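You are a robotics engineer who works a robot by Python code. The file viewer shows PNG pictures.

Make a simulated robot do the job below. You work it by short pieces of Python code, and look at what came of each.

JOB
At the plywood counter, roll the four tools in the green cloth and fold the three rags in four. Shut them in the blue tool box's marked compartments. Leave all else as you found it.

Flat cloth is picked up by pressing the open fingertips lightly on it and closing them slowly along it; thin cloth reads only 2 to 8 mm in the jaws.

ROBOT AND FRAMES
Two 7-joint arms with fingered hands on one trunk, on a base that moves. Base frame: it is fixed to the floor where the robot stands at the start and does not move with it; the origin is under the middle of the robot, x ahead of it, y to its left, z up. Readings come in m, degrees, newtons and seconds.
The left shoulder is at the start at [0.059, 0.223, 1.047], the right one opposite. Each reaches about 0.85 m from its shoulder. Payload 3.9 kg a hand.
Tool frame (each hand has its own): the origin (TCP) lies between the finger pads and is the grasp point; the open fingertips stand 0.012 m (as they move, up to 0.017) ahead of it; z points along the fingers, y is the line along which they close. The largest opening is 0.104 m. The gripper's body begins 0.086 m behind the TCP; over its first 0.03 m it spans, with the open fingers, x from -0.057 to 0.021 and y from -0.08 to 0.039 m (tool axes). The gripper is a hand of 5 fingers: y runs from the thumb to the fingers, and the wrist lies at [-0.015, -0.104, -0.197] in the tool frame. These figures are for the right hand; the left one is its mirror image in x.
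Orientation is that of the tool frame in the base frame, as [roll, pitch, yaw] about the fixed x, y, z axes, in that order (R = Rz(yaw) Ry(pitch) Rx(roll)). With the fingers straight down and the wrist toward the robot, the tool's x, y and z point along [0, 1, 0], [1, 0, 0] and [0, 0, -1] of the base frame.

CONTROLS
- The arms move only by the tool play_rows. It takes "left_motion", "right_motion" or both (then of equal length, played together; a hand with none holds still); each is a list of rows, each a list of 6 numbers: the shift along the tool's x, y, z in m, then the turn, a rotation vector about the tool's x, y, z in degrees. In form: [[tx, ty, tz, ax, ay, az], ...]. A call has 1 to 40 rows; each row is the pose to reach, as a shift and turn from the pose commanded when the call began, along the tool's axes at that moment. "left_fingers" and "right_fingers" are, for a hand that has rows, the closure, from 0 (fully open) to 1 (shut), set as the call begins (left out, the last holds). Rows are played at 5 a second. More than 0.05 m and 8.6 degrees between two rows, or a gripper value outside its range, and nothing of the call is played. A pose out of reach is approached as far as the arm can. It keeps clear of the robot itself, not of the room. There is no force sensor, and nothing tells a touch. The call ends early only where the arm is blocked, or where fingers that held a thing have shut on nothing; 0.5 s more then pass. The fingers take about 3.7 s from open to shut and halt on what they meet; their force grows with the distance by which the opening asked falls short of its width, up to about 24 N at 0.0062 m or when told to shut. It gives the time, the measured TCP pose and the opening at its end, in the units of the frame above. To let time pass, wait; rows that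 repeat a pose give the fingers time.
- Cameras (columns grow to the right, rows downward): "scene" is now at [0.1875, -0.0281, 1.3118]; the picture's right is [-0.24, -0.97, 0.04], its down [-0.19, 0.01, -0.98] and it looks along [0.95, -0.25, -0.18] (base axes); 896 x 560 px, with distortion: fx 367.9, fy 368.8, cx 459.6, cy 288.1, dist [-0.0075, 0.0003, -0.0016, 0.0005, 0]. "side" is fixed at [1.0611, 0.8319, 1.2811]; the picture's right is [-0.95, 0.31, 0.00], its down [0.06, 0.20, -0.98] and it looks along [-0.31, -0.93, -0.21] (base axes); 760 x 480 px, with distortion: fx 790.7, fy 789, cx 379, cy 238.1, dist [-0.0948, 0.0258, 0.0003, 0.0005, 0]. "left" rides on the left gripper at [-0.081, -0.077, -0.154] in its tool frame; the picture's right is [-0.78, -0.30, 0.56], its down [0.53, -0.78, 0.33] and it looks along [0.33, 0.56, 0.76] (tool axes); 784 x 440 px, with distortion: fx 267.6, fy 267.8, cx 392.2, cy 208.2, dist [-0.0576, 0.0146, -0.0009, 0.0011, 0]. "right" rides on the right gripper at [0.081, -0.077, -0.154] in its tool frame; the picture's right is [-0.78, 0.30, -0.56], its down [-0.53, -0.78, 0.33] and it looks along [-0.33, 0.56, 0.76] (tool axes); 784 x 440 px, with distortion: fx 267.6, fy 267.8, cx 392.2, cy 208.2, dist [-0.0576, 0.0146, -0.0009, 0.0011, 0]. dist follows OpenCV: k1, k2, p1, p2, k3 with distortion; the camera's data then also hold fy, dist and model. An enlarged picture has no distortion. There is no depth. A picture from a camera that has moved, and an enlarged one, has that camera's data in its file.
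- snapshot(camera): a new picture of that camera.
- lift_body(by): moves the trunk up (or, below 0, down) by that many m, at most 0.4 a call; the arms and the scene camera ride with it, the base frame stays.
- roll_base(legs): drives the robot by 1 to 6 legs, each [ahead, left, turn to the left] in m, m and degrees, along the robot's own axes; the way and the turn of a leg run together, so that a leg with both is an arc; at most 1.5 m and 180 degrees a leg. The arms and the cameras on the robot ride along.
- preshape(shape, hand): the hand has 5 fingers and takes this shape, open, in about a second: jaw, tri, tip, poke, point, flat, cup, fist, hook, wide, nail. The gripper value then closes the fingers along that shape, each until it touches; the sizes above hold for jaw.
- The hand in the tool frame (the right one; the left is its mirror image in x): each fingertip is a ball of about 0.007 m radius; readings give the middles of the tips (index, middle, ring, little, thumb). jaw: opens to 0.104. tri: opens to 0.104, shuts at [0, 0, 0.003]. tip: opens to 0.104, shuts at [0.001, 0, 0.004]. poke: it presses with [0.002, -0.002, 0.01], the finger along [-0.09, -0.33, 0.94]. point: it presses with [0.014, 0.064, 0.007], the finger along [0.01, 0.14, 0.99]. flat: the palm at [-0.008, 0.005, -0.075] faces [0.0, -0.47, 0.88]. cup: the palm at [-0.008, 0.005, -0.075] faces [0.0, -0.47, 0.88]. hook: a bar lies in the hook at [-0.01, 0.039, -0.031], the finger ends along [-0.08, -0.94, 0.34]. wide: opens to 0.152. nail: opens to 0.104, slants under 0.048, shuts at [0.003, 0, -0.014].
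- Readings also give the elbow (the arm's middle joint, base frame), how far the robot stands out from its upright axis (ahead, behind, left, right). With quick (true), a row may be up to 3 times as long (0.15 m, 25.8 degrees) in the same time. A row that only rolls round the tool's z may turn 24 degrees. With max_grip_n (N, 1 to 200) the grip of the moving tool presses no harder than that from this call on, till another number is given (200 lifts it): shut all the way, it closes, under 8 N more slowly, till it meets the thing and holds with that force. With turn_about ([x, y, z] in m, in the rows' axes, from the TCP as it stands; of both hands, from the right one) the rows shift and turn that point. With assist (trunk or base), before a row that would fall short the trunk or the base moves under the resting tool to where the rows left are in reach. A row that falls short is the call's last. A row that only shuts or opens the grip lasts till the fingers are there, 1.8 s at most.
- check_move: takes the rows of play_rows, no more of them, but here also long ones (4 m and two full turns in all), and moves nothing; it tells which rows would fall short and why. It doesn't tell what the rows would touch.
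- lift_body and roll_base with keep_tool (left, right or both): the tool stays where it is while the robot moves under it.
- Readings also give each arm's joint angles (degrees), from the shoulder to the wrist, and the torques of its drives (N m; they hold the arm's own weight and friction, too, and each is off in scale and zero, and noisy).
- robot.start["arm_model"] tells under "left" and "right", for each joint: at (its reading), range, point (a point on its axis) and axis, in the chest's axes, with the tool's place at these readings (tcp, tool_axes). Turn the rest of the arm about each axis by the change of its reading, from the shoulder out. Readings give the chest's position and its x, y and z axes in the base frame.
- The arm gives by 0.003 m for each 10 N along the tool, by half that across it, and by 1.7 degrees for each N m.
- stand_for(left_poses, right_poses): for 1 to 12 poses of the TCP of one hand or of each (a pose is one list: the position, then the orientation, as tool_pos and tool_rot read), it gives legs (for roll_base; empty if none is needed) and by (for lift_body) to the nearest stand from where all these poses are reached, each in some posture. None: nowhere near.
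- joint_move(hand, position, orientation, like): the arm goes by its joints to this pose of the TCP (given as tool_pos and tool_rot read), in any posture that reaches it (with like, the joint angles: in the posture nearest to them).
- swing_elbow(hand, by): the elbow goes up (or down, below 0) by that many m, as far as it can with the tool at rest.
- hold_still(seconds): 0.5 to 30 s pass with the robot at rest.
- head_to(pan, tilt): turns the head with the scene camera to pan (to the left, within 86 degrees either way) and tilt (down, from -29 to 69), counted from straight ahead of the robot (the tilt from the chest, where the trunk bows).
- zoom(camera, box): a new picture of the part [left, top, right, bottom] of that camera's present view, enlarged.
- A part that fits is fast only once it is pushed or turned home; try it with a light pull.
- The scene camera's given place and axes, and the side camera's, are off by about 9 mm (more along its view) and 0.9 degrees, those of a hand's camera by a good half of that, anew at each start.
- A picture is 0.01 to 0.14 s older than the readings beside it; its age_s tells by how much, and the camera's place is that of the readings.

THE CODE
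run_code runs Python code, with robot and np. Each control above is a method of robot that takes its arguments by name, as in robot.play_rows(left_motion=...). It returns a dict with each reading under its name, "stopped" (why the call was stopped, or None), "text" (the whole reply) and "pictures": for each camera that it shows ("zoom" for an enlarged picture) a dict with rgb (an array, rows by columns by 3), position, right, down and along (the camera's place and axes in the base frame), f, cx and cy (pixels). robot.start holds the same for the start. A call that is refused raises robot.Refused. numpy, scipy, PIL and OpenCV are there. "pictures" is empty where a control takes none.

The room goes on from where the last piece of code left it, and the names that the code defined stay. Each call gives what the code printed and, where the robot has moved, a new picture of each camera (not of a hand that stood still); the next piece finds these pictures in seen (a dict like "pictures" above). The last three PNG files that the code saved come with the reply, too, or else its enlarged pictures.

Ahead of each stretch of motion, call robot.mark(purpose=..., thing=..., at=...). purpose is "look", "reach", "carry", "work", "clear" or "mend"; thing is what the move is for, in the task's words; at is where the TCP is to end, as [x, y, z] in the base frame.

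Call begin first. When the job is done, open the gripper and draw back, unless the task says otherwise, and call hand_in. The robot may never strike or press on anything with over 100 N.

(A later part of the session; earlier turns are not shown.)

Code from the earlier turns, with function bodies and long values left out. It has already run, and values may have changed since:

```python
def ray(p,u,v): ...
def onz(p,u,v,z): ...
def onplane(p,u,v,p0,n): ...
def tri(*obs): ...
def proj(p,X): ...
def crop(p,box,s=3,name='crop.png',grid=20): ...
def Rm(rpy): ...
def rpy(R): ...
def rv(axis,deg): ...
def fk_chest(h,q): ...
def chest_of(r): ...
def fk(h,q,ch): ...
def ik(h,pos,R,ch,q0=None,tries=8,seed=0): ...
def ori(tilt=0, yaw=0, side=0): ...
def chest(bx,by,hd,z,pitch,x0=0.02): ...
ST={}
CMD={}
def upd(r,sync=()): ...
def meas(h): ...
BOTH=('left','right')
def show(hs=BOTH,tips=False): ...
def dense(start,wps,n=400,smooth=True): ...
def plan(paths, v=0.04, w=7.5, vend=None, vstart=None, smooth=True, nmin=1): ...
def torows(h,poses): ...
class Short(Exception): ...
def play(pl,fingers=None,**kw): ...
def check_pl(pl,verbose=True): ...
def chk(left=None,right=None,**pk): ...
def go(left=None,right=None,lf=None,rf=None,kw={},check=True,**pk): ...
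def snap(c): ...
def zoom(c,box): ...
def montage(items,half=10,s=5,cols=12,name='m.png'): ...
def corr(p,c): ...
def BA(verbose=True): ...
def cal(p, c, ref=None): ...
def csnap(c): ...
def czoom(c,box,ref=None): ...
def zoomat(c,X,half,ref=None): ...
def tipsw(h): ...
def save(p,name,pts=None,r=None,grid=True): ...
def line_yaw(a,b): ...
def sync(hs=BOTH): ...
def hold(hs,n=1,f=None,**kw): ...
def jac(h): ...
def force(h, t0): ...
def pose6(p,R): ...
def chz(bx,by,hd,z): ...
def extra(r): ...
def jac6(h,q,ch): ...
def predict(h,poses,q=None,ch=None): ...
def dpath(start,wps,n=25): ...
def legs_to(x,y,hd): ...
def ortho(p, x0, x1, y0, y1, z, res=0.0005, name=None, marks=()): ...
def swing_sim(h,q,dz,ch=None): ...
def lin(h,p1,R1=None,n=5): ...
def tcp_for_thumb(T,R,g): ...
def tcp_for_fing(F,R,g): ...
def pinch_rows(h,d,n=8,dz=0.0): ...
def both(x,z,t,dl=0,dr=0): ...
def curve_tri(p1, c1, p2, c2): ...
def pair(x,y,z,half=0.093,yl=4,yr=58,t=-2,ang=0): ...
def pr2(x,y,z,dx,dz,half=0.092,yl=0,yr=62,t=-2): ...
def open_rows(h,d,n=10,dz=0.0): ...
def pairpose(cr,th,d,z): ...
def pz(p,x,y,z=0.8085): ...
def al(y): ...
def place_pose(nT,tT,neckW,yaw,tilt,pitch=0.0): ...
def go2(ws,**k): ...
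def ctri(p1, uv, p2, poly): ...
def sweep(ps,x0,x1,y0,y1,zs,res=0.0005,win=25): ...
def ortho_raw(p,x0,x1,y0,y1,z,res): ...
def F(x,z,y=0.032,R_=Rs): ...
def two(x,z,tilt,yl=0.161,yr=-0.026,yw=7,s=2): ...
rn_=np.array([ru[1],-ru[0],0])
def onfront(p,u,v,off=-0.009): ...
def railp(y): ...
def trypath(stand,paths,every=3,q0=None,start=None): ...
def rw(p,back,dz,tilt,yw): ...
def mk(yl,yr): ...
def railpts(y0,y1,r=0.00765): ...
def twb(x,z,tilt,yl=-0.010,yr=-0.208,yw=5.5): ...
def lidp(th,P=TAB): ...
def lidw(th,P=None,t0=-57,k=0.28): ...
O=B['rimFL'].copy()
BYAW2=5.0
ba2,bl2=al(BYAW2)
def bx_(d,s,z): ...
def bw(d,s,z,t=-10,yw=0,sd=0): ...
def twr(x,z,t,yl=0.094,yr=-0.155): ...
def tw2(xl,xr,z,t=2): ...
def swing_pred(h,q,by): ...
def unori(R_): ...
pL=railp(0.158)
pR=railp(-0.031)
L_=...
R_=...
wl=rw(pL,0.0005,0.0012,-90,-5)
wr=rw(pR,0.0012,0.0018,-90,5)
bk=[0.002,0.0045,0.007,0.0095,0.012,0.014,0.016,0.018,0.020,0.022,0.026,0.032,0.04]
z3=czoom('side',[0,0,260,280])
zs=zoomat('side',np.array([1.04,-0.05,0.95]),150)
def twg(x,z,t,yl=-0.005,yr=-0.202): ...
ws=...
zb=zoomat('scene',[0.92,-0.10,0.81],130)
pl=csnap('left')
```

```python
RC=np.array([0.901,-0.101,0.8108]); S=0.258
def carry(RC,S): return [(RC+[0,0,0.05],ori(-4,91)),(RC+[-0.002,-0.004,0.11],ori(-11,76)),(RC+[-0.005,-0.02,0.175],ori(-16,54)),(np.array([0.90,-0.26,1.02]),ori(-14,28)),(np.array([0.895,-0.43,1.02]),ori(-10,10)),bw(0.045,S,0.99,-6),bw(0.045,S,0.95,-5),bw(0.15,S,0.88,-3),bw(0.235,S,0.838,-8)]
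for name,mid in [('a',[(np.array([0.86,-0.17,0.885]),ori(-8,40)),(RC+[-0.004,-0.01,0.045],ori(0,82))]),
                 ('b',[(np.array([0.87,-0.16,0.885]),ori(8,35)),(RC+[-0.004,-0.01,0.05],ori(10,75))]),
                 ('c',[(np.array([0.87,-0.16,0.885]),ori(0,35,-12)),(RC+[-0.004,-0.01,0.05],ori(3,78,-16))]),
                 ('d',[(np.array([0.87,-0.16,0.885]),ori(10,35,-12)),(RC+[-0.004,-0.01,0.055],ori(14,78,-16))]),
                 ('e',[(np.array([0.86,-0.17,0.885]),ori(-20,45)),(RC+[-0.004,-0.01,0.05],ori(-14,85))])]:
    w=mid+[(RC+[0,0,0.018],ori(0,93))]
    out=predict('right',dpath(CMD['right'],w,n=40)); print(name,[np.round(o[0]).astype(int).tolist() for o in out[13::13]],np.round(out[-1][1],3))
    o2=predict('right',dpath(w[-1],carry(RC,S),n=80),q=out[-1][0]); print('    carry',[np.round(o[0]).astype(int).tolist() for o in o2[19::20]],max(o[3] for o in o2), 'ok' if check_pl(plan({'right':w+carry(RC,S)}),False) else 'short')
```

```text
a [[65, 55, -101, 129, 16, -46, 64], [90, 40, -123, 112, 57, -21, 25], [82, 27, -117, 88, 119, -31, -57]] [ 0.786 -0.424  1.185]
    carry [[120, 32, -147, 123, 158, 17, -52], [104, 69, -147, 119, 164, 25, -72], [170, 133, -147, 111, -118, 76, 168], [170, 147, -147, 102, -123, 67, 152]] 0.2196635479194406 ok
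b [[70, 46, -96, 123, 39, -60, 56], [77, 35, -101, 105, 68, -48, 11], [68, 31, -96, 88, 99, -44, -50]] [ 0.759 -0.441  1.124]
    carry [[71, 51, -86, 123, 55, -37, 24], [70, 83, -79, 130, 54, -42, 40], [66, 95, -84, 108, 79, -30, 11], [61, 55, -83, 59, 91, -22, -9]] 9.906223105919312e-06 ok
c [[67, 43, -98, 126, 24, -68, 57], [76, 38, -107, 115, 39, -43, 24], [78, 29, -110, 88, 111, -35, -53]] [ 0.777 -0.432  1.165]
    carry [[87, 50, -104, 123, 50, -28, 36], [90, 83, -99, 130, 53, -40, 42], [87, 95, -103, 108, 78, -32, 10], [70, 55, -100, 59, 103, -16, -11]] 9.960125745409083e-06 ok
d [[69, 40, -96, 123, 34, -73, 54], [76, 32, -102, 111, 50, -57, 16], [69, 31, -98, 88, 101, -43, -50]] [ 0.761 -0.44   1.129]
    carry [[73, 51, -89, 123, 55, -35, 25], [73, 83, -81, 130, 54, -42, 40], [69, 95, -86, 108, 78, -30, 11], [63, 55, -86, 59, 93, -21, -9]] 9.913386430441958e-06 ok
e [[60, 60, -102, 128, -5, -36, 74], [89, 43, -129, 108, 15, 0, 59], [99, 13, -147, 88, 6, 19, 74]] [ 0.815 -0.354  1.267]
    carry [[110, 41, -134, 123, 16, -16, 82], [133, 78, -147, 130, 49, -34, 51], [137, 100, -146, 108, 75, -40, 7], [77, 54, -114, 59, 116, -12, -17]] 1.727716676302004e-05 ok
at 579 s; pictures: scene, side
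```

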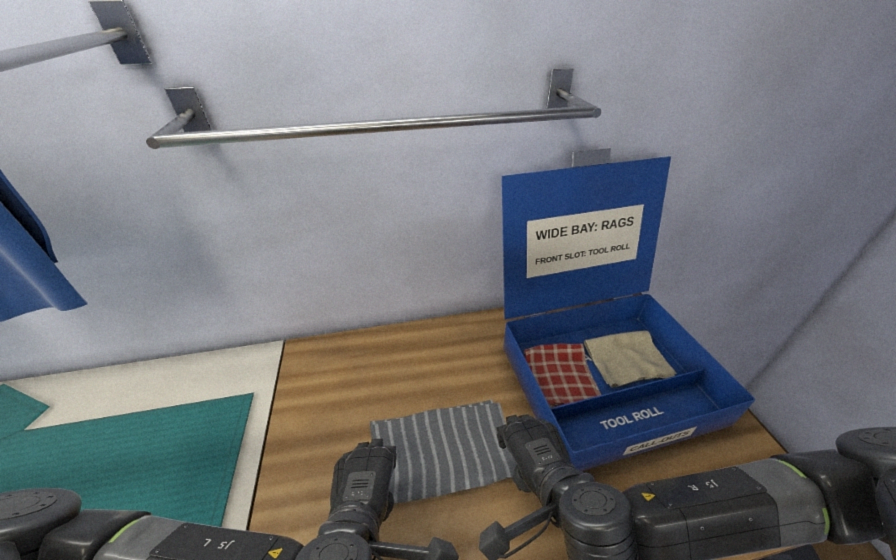

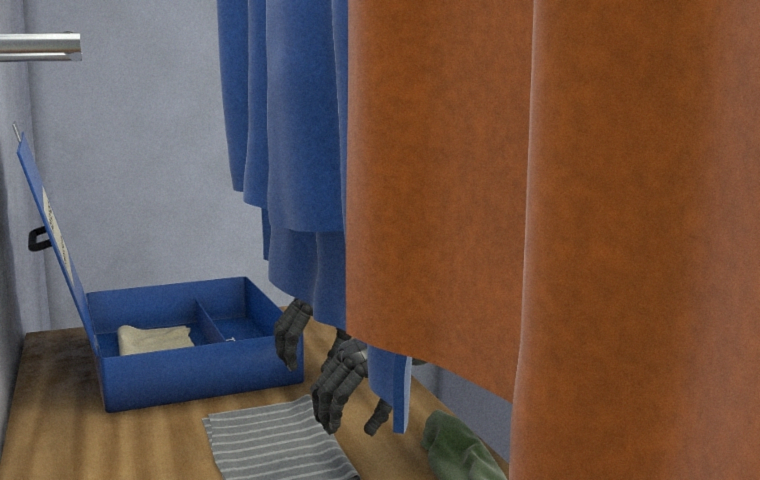

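```python
robot.mark(purpose='reach',thing='grey striped rag',at=RC.tolist())
wr=[(np.array([0.87,-0.16,0.885]),ori(8,35)),(RC+[-0.004,-0.01,0.05],ori(10,75)),(RC+[0,0,0.018],ori(0,93))]
wl=[(np.array([0.85,0.07,0.895]),ori(-17,-8)),(np.array([0.875,0.145,0.915]),ori(-17,-8)),(np.array([0.88,0.16,0.918]),ori(-17,-8))]
go(left=wl,right=wr,rf=0.42,v=0.03,vstart=0.015,vend=0.008,w=7); show(tips=True)
t0=ST['right_joint torques']
go(right=[(RC,ori(-0.5,93))],v=0.008,vend=0.003); show(('right',),True); print(force('right',t0))
robot.mark(purpose='work',thing='grey striped rag',at=(RC+[0,0,0.17]).tolist())
hold('right',2,1.0,max_grip_n=18); show(('right',),True)
zb=zoomat('scene',[0.92,-0.10,0.81],130); ortho(zb,0.78,1.05,-0.28,0.08,0.806,0.0005,'a_o.png',marks=[RC])
```

```text
t=583.1 stopped=None base=[0.4928, -0.0588, -2.1] chest=[0.467, -0.0542, 1.2378]
 left pos=[0.8803, 0.161, 0.9171] rot=[163.1, 0.2, 82.1] gap=0.0374 err=[ 0.3  1.  -0.9] 0.2deg q=[64.0, 71.7, -102.5, 137.3, -2.8, -60.8, 91.9] elbow=[0.634, 0.466, 1.18]
   tips=[[0.9043, 0.152, 0.9204], [0.9072, 0.1685, 0.9208], [0.9085, 0.1838, 0.9252], [0.9088, 0.2005, 0.9366], [0.8553, 0.1649, 0.9066]] tq=[11.4, 2.93, 5.12, 3.69, -0.77, 0.02, 0.04]
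 right pos=[0.9018, -0.1008, 0.8279] rot=[179.8, 0.1, -177.0] gap=0.0611 err=[ 0.8  0.2 -0.9] 0.2deg q=[67.3, 31.0, -95.5, 88.3, 98.9, -44.2, -49.9] elbow=[0.758, -0.442, 1.122]
   tips=[[0.8934, -0.0647, 0.8248], [0.91, -0.0632, 0.8241], [0.9275, -0.0615, 0.8286], [0.9413, -0.0584, 0.8402], [0.9039, -0.1388, 0.8243]] tq=[20.84, 1.42, 5.12, 0.96, 0.35, 0.57, 0.08]
t=584.1 stopped=None base=[0.4928, -0.0588, -2.1] chest=[0.4663, -0.0544, 1.2379]
 right pos=[0.9016, -0.1008, 0.8125] rot=[179.7, 0.2, -177.0] gap=0.0611 err=[0.6 0.2 1.7] 0.3deg q=[65.5, 30.2, -95.3, 86.2, 98.7, -43.4, -51.7] elbow=[0.756, -0.438, 1.113]
   tips=[[0.8932, -0.0647, 0.8095], [0.9098, -0.0632, 0.8088], [0.9273, -0.0615, 0.8133], [0.9411, -0.0584, 0.825], [0.9039, -0.139, 0.8087]] tq=[17.05, 1.24, 4.02, 0.32, 0.13, 0.42, -0.01]
[-0.1932 -2.1242  7.4474]
t=587.4 stopped=None base=[0.4928, -0.0588, -2.1] chest=[0.4664, -0.0542, 1.2379]
 right pos=[0.9021, -0.1006, 0.8131] rot=[179.8, 0.2, -177.0] gap=0.0 err=[1.1 0.4 2.3] 0.4deg q=[65.6, 30.2, -95.3, 86.3, 98.6, -43.5, -51.6] elbow=[0.756, -0.438, 1.113]
   tips=[[0.8945, -0.0987, 0.8097], [0.9131, -0.0971, 0.8087], [0.9287, -0.0991, 0.8128], [0.9448, -0.096, 0.8251], [0.903, -0.1139, 0.8093]] tq=[16.62, 1.28, 3.51, 0.24, 0.16, 0.26, -0.01]
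at 588 s; pictures: scene, right, left, side, a_o.png
```

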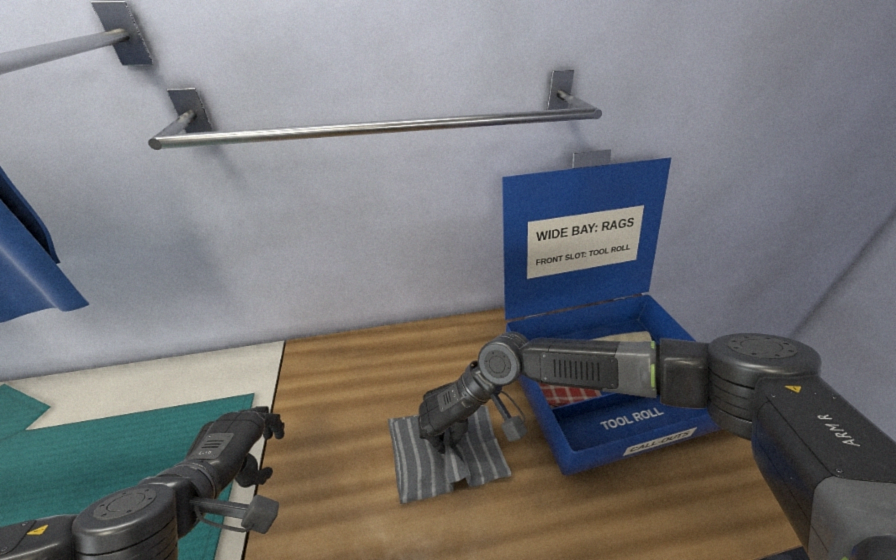

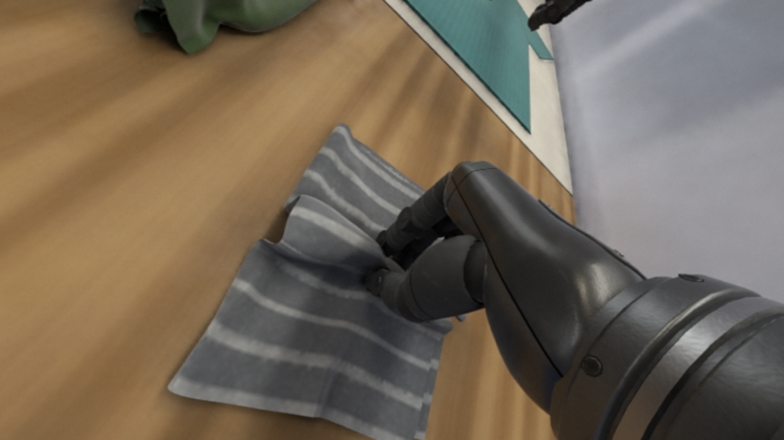

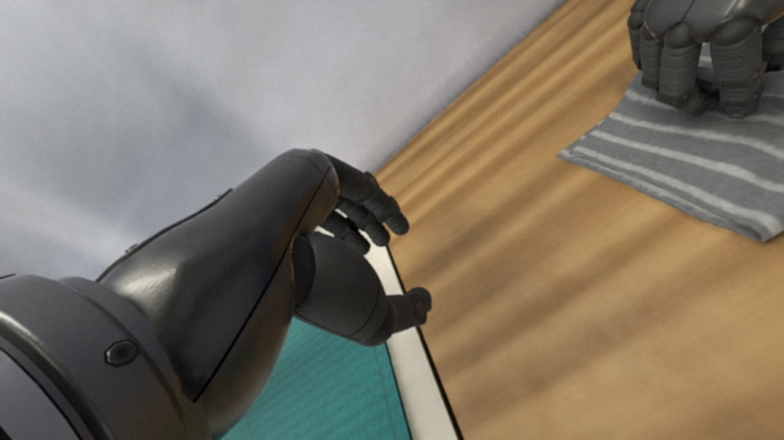

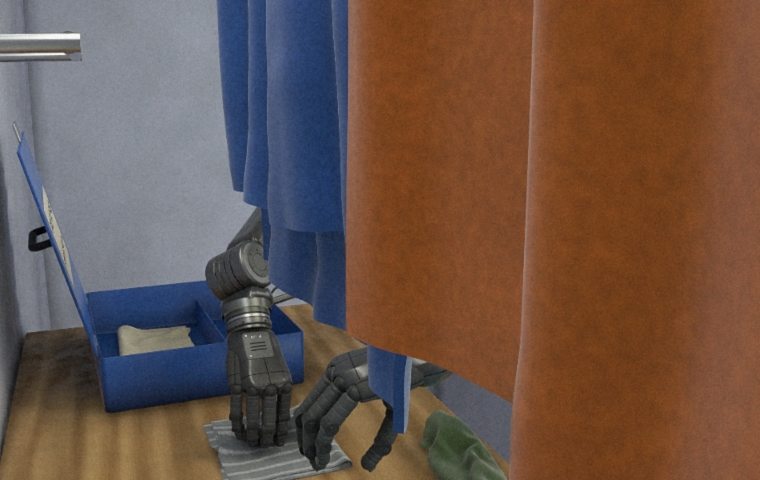

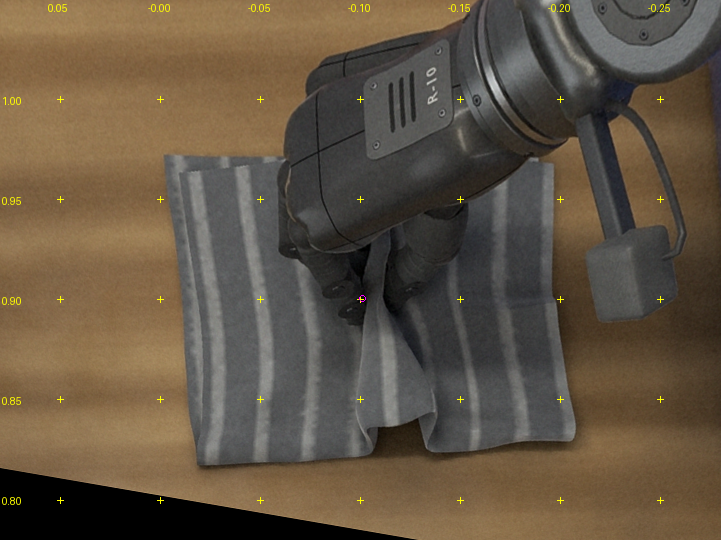

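```python
w1=[(RC+[0,0,0.05],ori(0,92)),(RC+[-0.001,-0.002,0.115],ori(-1,86)),(RC+[-0.003,-0.02,0.17],ori(-4,68))]
w2=[(np.array([0.90,-0.25,1.02]),ori(-6,38)),(np.array([0.895,-0.43,1.02]),ori(-7,13)),bw(0.045,S,0.985,-6)]
w3=[bw(0.04,S,0.948,-4),bw(0.10,S,0.908,-3),bw(0.15,S,0.882,-3),bw(0.195,S,0.863,-5),bw(0.222,S,0.848,-7),bw(0.236,S,0.838,-10)]
if chk(right=w1+w2+w3,v=0.03):
    go(right=w1,v=0.018,vstart=0.005,vend=0.016,w=5)
    robot.mark(purpose='carry',thing='grey striped rag',at=w3[-1][0].tolist())
    go(right=w2,v=0.03,vstart=0.016,vend=0.01,w=6); show(('right',))
    c=CMD['right'][0]-[0,0,0.07]
    zs=zoomat('side',c,130); save(zs,'a_s.png')
    zb=zoomat('scene',c,130); save(zb,'a_b.png')
```

```text
check 31 rows: every row is in reach
t=595.2 stopped=None base=[0.4928, -0.0588, -2.1] chest=[0.4655, -0.0561, 1.2368]
 right pos=[0.8842, -0.5444, 0.985] rot=[173.8, 0.1, 95.2] gap=0.0 err=[1.5 0.8 0. ] 0.3deg q=[81.9, 96.2, -94.6, 109.3, 79.0, -34.7, 10.4] elbow=[0.468, -0.607, 1.238]
at 596 s; pictures: scene, right, side, a_s.png, a_b.png
```

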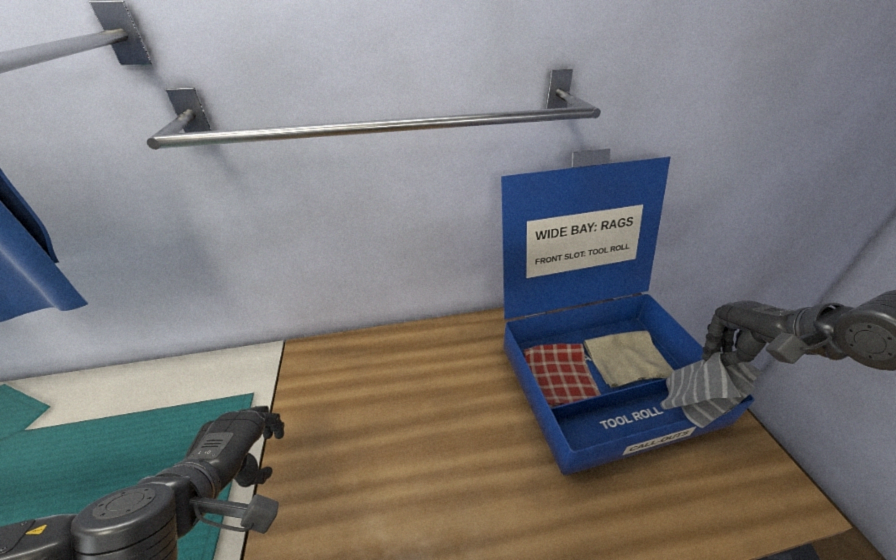

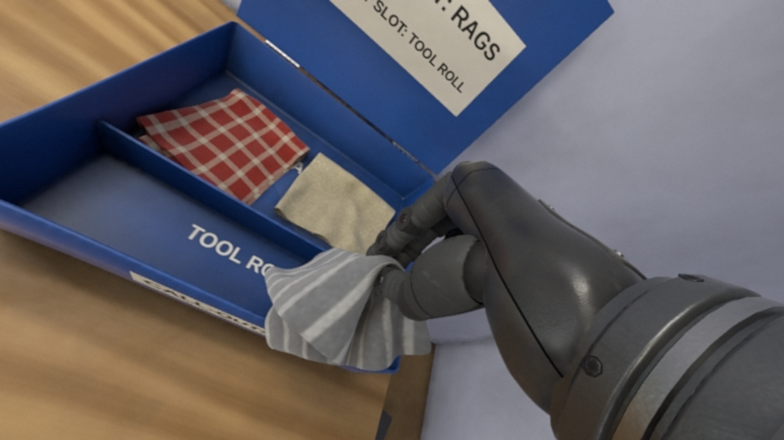

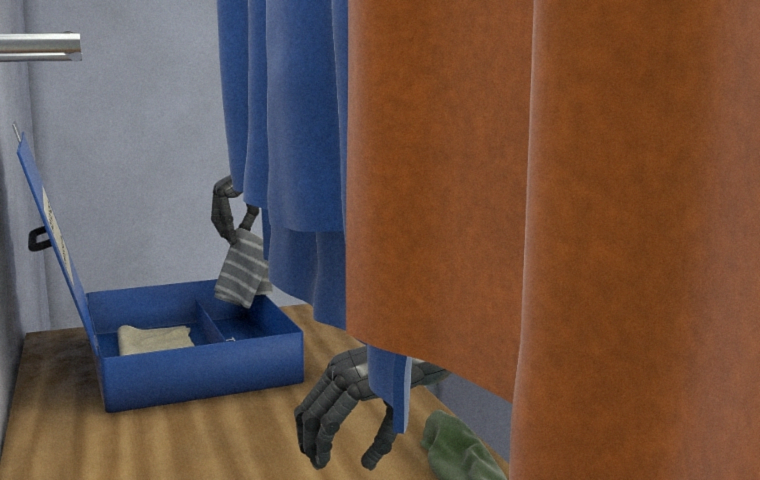

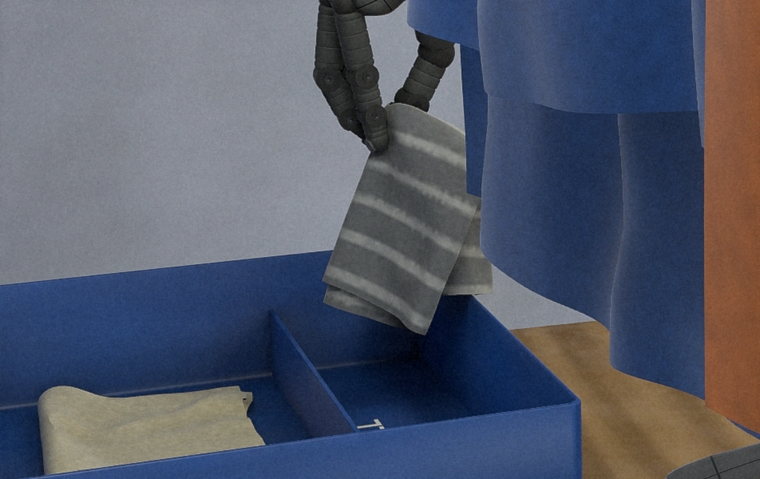

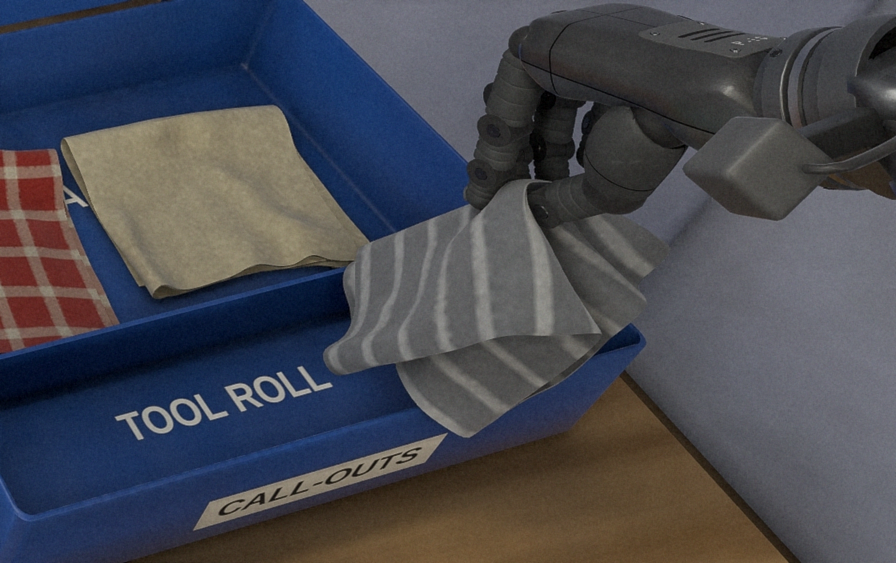

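```python
go(right=w3,v=0.013,vstart=0.01,vend=0.006); show(('right',),True)
c=bx_(0.18,S,0.82)
zs=zoomat('side',c,90); save(zs,'a_s.png')
zb=zoomat('scene',c,70); save(zb,'a_b.png')
```

```text
t=600.7 stopped=None base=[0.4928, -0.0588, -2.1] chest=[0.4669, -0.0558, 1.2364]
 right pos=[1.0751, -0.5275, 0.837] rot=[170.2, 0.1, 95.2] gap=0.0 err=[ 2.1  1.  -1. ] 0.3deg q=[67.0, 55.5, -94.9, 59.9, 97.5, -15.7, -8.6] elbow=[0.671, -0.546, 1.155]
   tips=[[1.0773, -0.5198, 0.834], [1.0807, -0.539, 0.8323], [1.0777, -0.554, 0.8367], [1.0793, -0.5702, 0.8491], [1.0661, -0.5295, 0.832]] tq=[19.54, 5.93, 4.68, -1.04, 0.0, 0.86, 0.03]
at 601 s; pictures: scene, right, side, a_s.png, a_b.png
```

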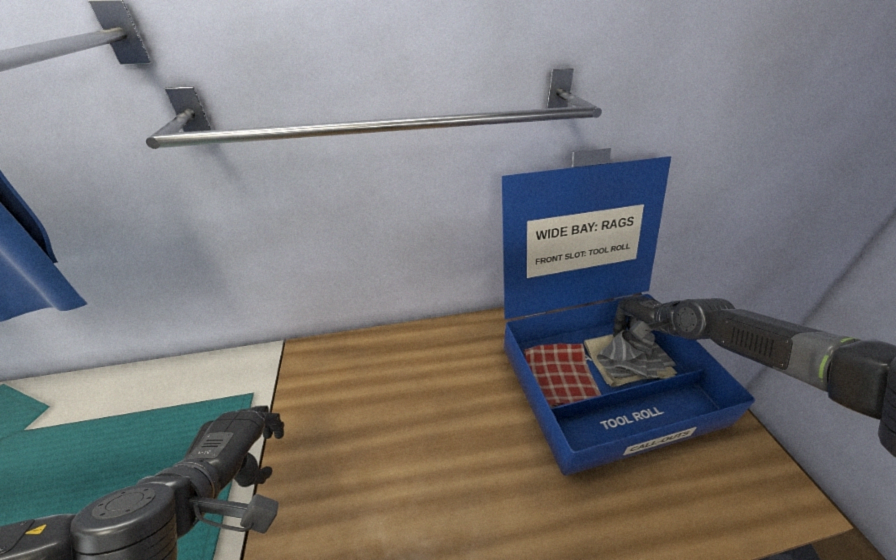

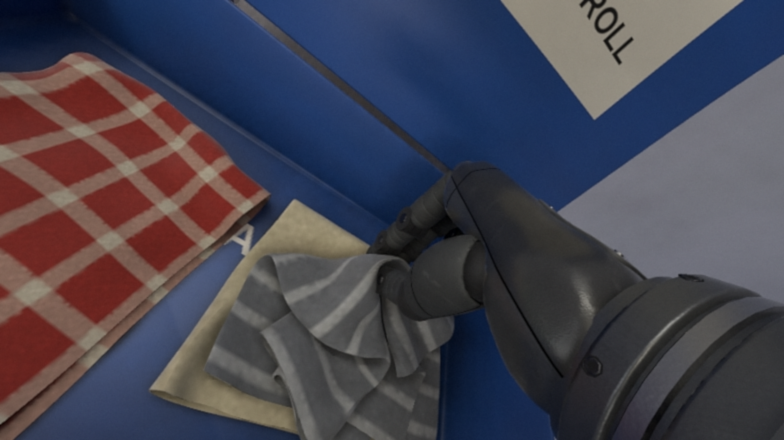

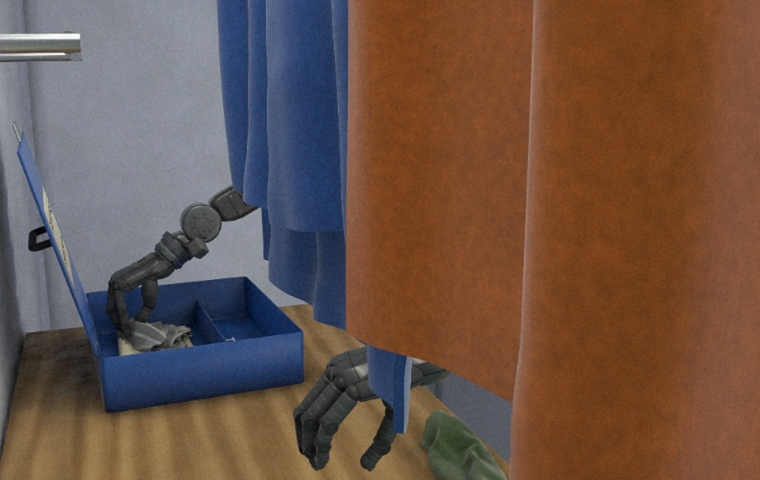

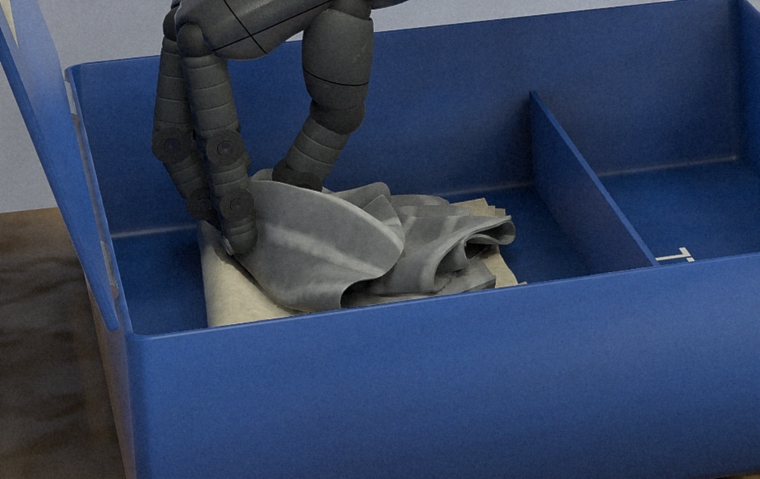

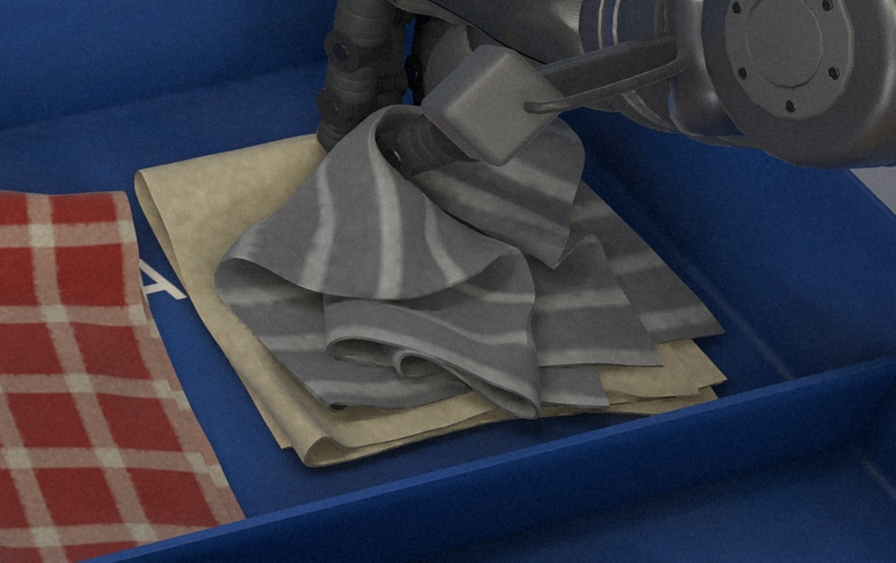

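```python
robot.mark(purpose='mend',thing='grey striped rag',at=bx_(0.232,S,0.84).tolist())
play({'right':lin('right',bx_(0.232,S,0.839),ori(-14,BYAW2),n=6)},{'right':0.72}); show(('right',),True)
c=bx_(0.19,S,0.825)
zs=zoomat('side',c,60); save(zs,'a_s.png')
zb=zoomat('scene',c,55); save(zb,'a_b.png')
zr=zoomat('right',bx_(0.2,0.24,0.83),140); save(zr,'a_r.png')
```

```text
t=602.1 stopped=None base=[0.4928, -0.0588, -2.1] chest=[0.4668, -0.0559, 1.2364]
 right pos=[1.0701, -0.5292, 0.8379] rot=[166.3, 0.2, 95.2] gap=0.0274 err=[ 1.1 -0.3 -1.1] 0.4deg q=[65.4, 57.8, -95.0, 63.1, 96.0, -10.0, -7.3] elbow=[0.659, -0.553, 1.154]
   tips=[[1.0917, -0.5219, 0.8399], [1.0929, -0.538, 0.8398], [1.0935, -0.5542, 0.8435], [1.0942, -0.5702, 0.8558], [1.0485, -0.5314, 0.8295]] tq=[18.96, 6.27, 5.01, -1.17, 0.12, 0.86, 0.05]
at 602 s; pictures: scene, right, side, a_s.png, a_b.png, a_r.png
```

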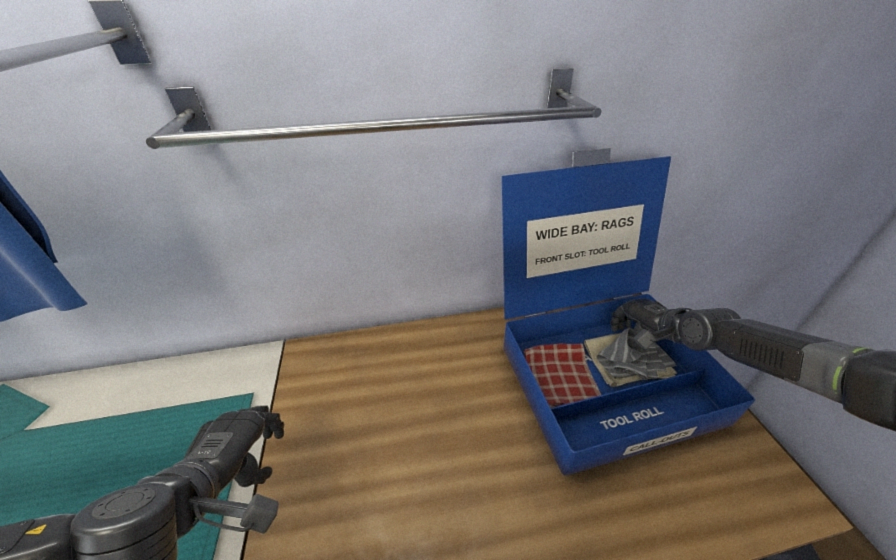

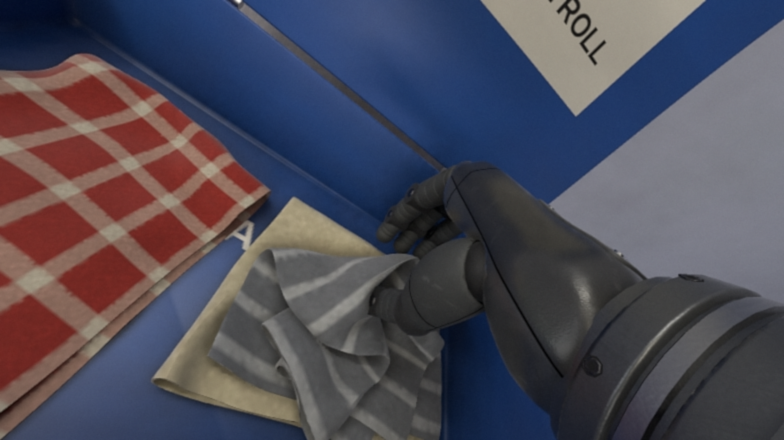

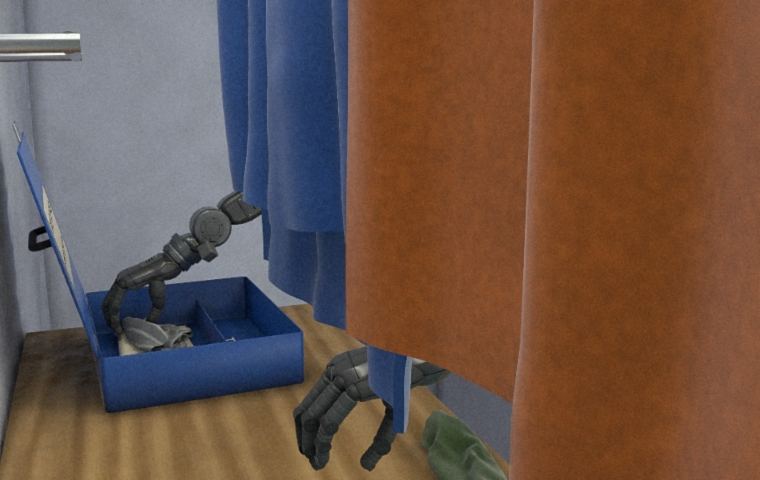

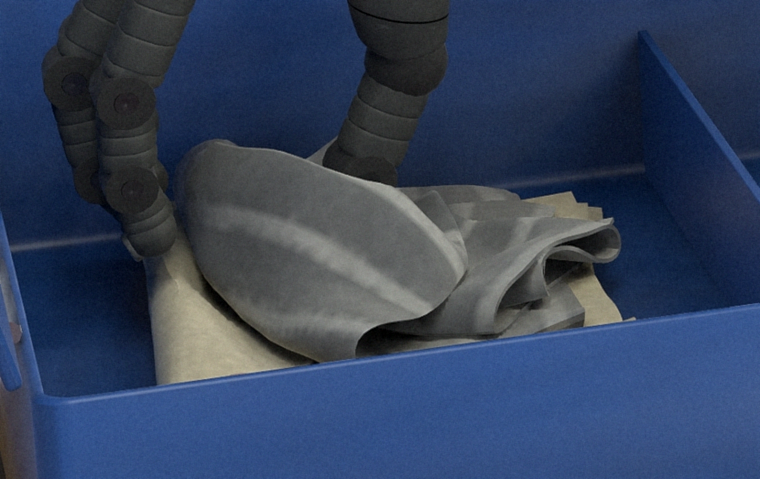

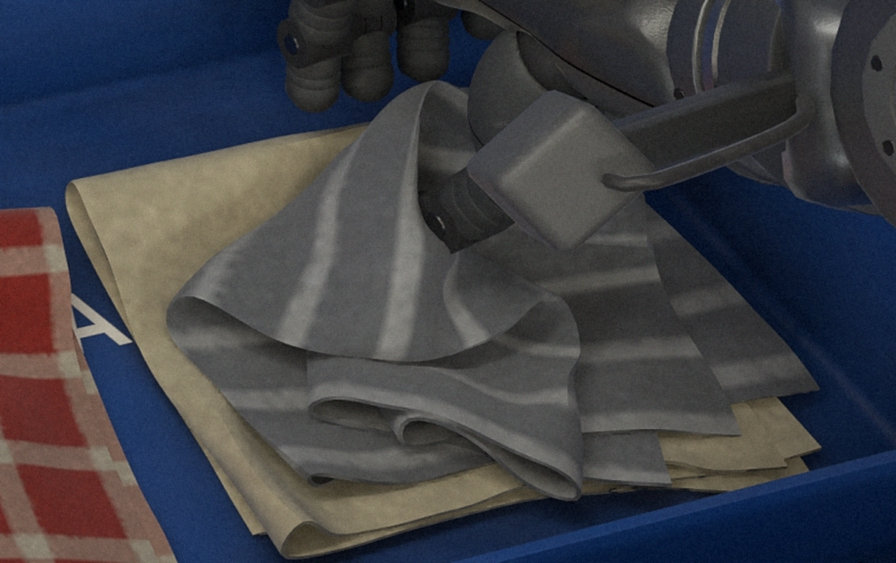

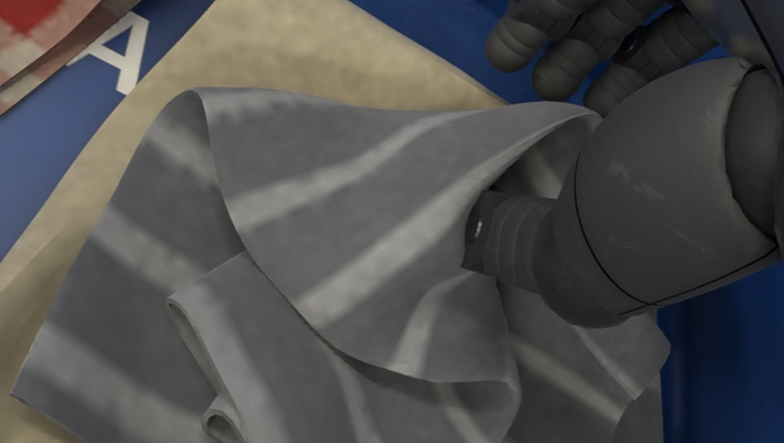

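```python
def dsz(X): return np.round([np.dot(X-O,bl2),-np.dot(X-O,ba2),X[2]],4)
for n,obs in dict(bulge=[(zb,550,293),(zr,515,385)],bulge3=[(zb,550,293),(zs,465,262)],corner=[(zb,578,497),(zs,619,240)],hingehem=[(zb,310,405),(zr,168,302)],hingeL=[(zb,185,297),(zr,195,92)],apex=[(zb,432,82),(zr,585,110),(zs,215,142)],centre=[(zb,392,359),(zr,305,318)],botL=[(zb,310,480),(zr,12,397)],rightend=[(zb,655,265),(zr,632,400)]).items():
    X,e=tri(*obs); print(n,dsz(X),e)
for uv in [(738,435),(670,484),(818,391),(580,350)]:
    print(uv,[dsz(onz(zb,*uv,z)).tolist() for z in (0.815,0.825)])
pr=csnap('right'); zr2=czoom('right',[250,270,520,440]); save(zr2,'a_r.png')
```

```text
bulge [0.1755 0.2751 0.8338] [0.0002, 0.0002]
bulge3 [0.1742 0.2793 0.8175] [0.0107, 0.0107]
corner [0.1264 0.2539 0.8182] [0.0004, 0.0004]
hingehem [0.1701 0.2052 0.8165] [0.0002, 0.0002]
hingeL [0.207  0.1889 0.8227] [0.0004, 0.0004]
apex [0.2337 0.2698 0.856 ] [0.0016, 0.0017, 0.0003]
centre [0.1745 0.2299 0.8227] [0.0007, 0.0007]
botL [0.1483 0.1903 0.8185] [0.0006, 0.0006]
rightend [0.1948 0.3335 0.8065] [0.0008, 0.0008]
(738, 435) [[0.1339, 0.3085, 0.815], [0.1283, 0.2999, 0.825]]
(670, 484) [[0.1251, 0.2813, 0.815], [0.1197, 0.2732, 0.825]]
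(818, 391) [[0.1406, 0.3384, 0.815], [0.135, 0.3293, 0.825]]
(580, 350) [[0.1685, 0.2864, 0.815], [0.1624, 0.2781, 0.825]]
at 602 s; pictures: a_r.png
```

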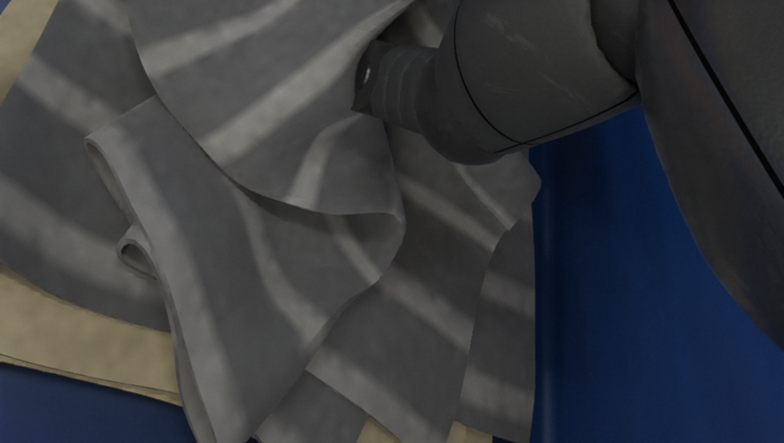

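```python
def bo(d,s,z,t,yaw,sd): return (bx_(d,s,z),ori(t,yaw,sd))
w=[bo(0.230,0.266,0.852,-12,5,0),bo(0.222,0.266,0.88,-6,12,-3),bo(0.195,0.25,0.90,4,42,-14),bo(0.185,0.245,0.895,2,62,-20)]
fut=[bo(0.19,0.25,0.838,0,62,-20),bo(0.21,0.22,0.865,0,50,-15),bo(0.245,0.19,0.84,0,35,-10),bo(0.20,0.2,1.0,0,45,-10)]
out=predict('right',dpath(CMD['right'],w+fut,n=48))
for o in out[::4]+[out[-1]]: print('   ',np.round(o[0]),np.round(o[1],3),np.round(o[2],3),round(o[3],4))
if chk(right=w+fut):
    robot.mark(purpose='mend',thing='grey striped rag',at=fut[0][0].tolist())
    go(right=w,v=0.018,vstart=0.006,w=6); show(('right',),True)
    c=bx_(0.19,S,0.825)
    zs=zoomat('side',c,60); save(zs,'a_s.png')
    zb=zoomat('scene',c,55); save(zb,'a_b.png')
    zr=zoomat('right',bx_(0.19,0.25,0.83),120); save(zr,'a_r.png')
```

```text
[ 65.  58. -94.  63.  97. -10.  -9.] [ 0.657 -0.552  1.153] [ 0.922 -0.557  1.005] 0.0
    [ 71.  60. -92.  64. 100. -25. -18.] [ 0.657 -0.559  1.176] [ 0.938 -0.568  1.064] 0.0
    [ 72.  61. -90.  66. 102. -32. -32.] [ 0.652 -0.562  1.181] [ 0.939 -0.569  1.083] 0.0
    [ 73.  62. -90.  68. 103. -37. -43.] [ 0.65  -0.564  1.185] [ 0.94  -0.565  1.095] 0.0
    [ 73.  62. -89.  69. 105. -41. -55.] [ 0.649 -0.565  1.186] [ 0.94  -0.562  1.101] 0.0
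    [ 69.  63. -84.  69. 113. -42. -73.] [ 0.639 -0.569  1.179] [ 0.93  -0.573  1.094] 0.0
    [ 64.  62. -81.  64. 120. -43. -89.] [ 0.642 -0.563  1.162] [ 0.928 -0.586  1.065] 0.0
    [ 62.  58. -81.  59. 122. -40. -87.] [ 0.655 -0.553  1.149] [ 0.936 -0.579  1.04 ] 0.0
    [ 69.  56. -89.  63. 112. -35. -61.] [ 0.674 -0.545  1.163] [ 0.957 -0.535  1.056] 0.0
    [ 70.  49. -94.  59. 106. -30. -43.] [ 0.702 -0.522  1.157] [ 0.979 -0.504  1.037] 0.0
    [ 72.  51. -93.  61. 108. -34. -47.] [ 0.696 -0.53   1.167] [ 0.979 -0.511  1.06 ] 0.0
    [ 79.  58. -92.  69. 107. -41. -46.] [ 0.674 -0.552  1.197] [ 0.967 -0.521  1.125] 0.0
    [ 86.  64. -91.  77. 106. -50. -44.] [ 0.645 -0.571  1.225] [ 0.944 -0.534  1.197] 0.0
check 20 rows: every row is in reach
t=605.2 stopped=None base=[0.4928, -0.0588, -2.1] chest=[0.4667, -0.0561, 1.236]
 right pos=[1.0219, -0.5195, 0.8943] rot=[-178.1, 19.9, 152.6] gap=0.0274 err=[ 0.9  0.5 -0.7] 0.2deg q=[68.0, 63.5, -83.6, 67.7, 117.5, -43.9, -84.3] elbow=[0.638, -0.57, 1.176]
   tips=[[1.0288, -0.4984, 0.8887], [1.0421, -0.5057, 0.8941], [1.0546, -0.5119, 0.9032], [1.0656, -0.5148, 0.9199], [1.0121, -0.5405, 0.8923]] tq=[18.06, 5.9, 5.6, -0.65, 0.54, 0.51, 0.1]
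at 605 s; pictures: scene, right, side, a_s.png, a_b.png, a_r.png
```

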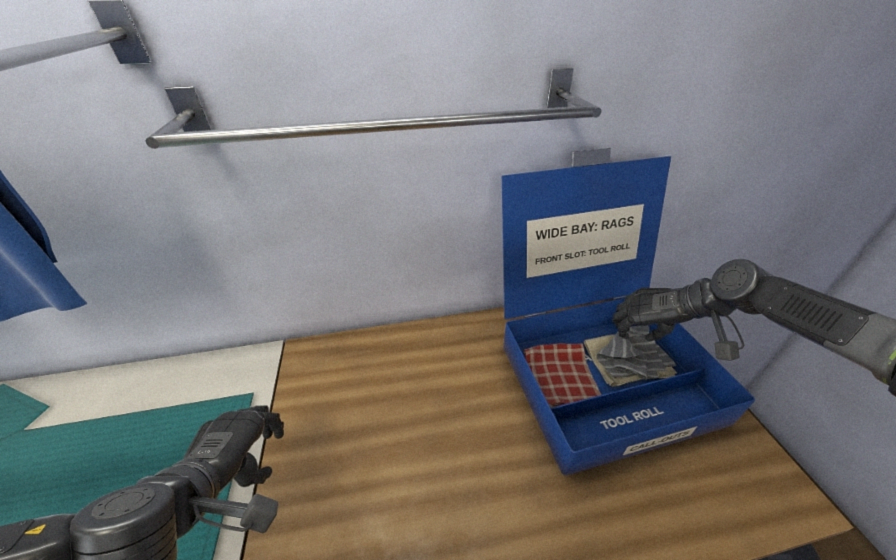

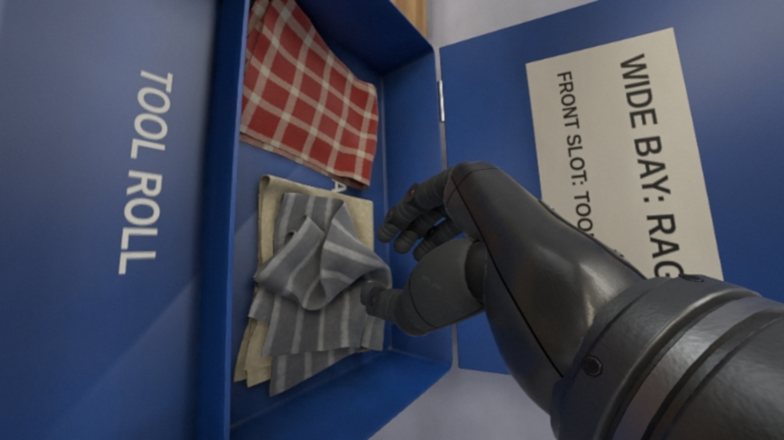

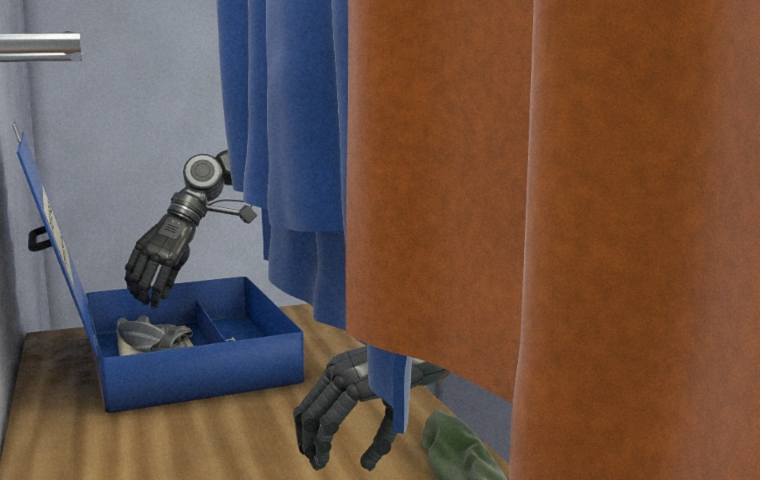

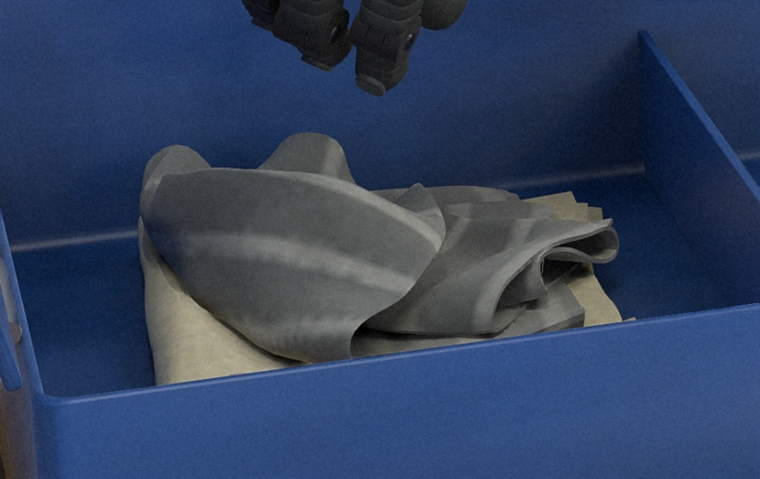

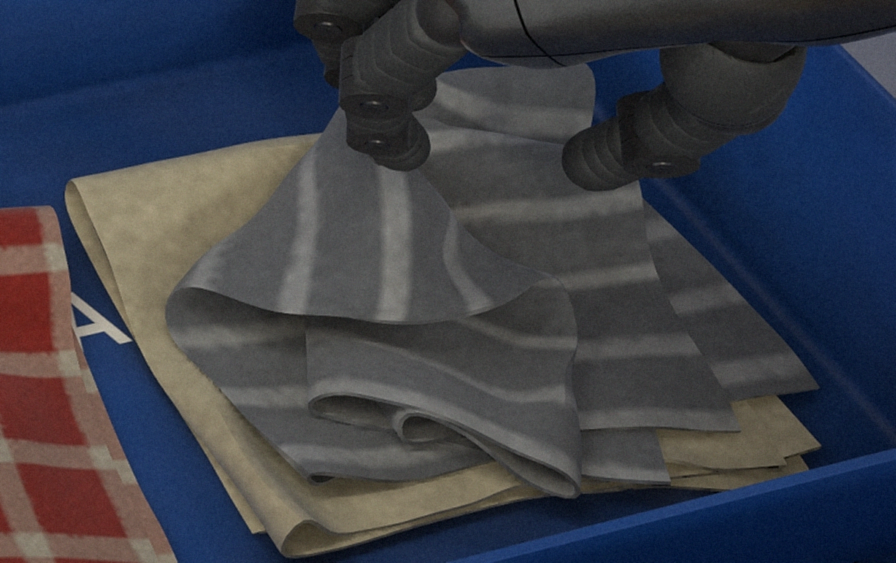

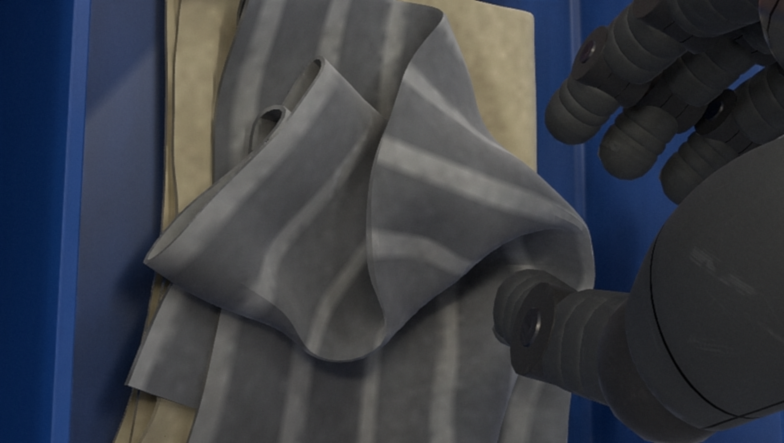

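```python
for a in [(185,290),(297,314),(395,321),(478,314),(555,280),(578,495),(312,405)]:
    best=sorted([(max(tri((zb,*a),(zr,*b))[1]),b) for b in [(443,15),(410,70),(380,152),(368,245),(385,330),(318,355),(268,305),(145,262),(322,60)]])[:2]
    print(a,[(e,b,dsz(tri((zb,*a),(zr,*b))[0]).tolist()) for e,b in best])
for a in [(297,314),(395,321),(478,314),(555,280)]:
    print(a,[(b,dsz(tri((zb,*a),(zs,*b))[0]).tolist(),tri((zb,*a),(zs,*b))[1][0]) for b in [(412,288),(440,240),(418,185)]])
zr3=zoomat('right',bx_(0.18,0.26,0.825),150); save(zr3,'a_r.png')
```

```text
(185, 290) [(0.0003, (385, 330), [0.3475, 0.3282, 0.6194]), (0.0011, (443, 15), [0.2104, 0.1913, 0.8217])]
(297, 314) [(0.0011, (368, 245), [0.2398, 0.2659, 0.7502]), (0.0011, (380, 152), [0.209, 0.2323, 0.797])]
(395, 321) [(0.001, (380, 152), [0.1802, 0.2325, 0.8313]), (0.0011, (368, 245), [0.204, 0.2603, 0.7945])]
(478, 314) [(0.001, (380, 152), [0.1588, 0.2328, 0.8593]), (0.0011, (368, 245), [0.1777, 0.2562, 0.8298])]
(555, 280) [(0.0006, (410, 70), [0.1325, 0.2199, 0.9041]), (0.0009, (385, 330), [0.1772, 0.2763, 0.8378])]
(578, 495) [(0.0008, (145, 262), [0.1286, 0.2558, 0.8157]), (0.0141, (268, 305), [0.1483, 0.2688, 0.8073])]
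(312, 405) [(0.0016, (322, 60), [0.1722, 0.2072, 0.8152]), (0.0054, (268, 305), [0.2409, 0.292, 0.6902])]
(297, 314) [((412, 288), [0.1901, 0.2111, 0.8269], 0.0004), ((440, 240), [0.1821, 0.2017, 0.8416], 0.0011), ((418, 185), [0.1823, 0.1987, 0.8535], 0.0082)]
(395, 321) [((412, 288), [0.187, 0.2418, 0.8169], 0.0012), ((440, 240), [0.1789, 0.2315, 0.8322], 0.0004), ((418, 185), [0.1791, 0.2281, 0.8444], 0.0077)]
(478, 314) [((412, 288), [0.1856, 0.2687, 0.8095], 0.0035), ((440, 240), [0.1773, 0.2576, 0.8252], 0.0019), ((418, 185), [0.1776, 0.2539, 0.8376], 0.0056)]
(555, 280) [((412, 288), [0.1867, 0.2944, 0.8054], 0.0095), ((440, 240), [0.1783, 0.2827, 0.8214], 0.0077), ((418, 185), [0.1786, 0.279, 0.8338], 0.0)]
at 605 s; pictures: a_r.png
```

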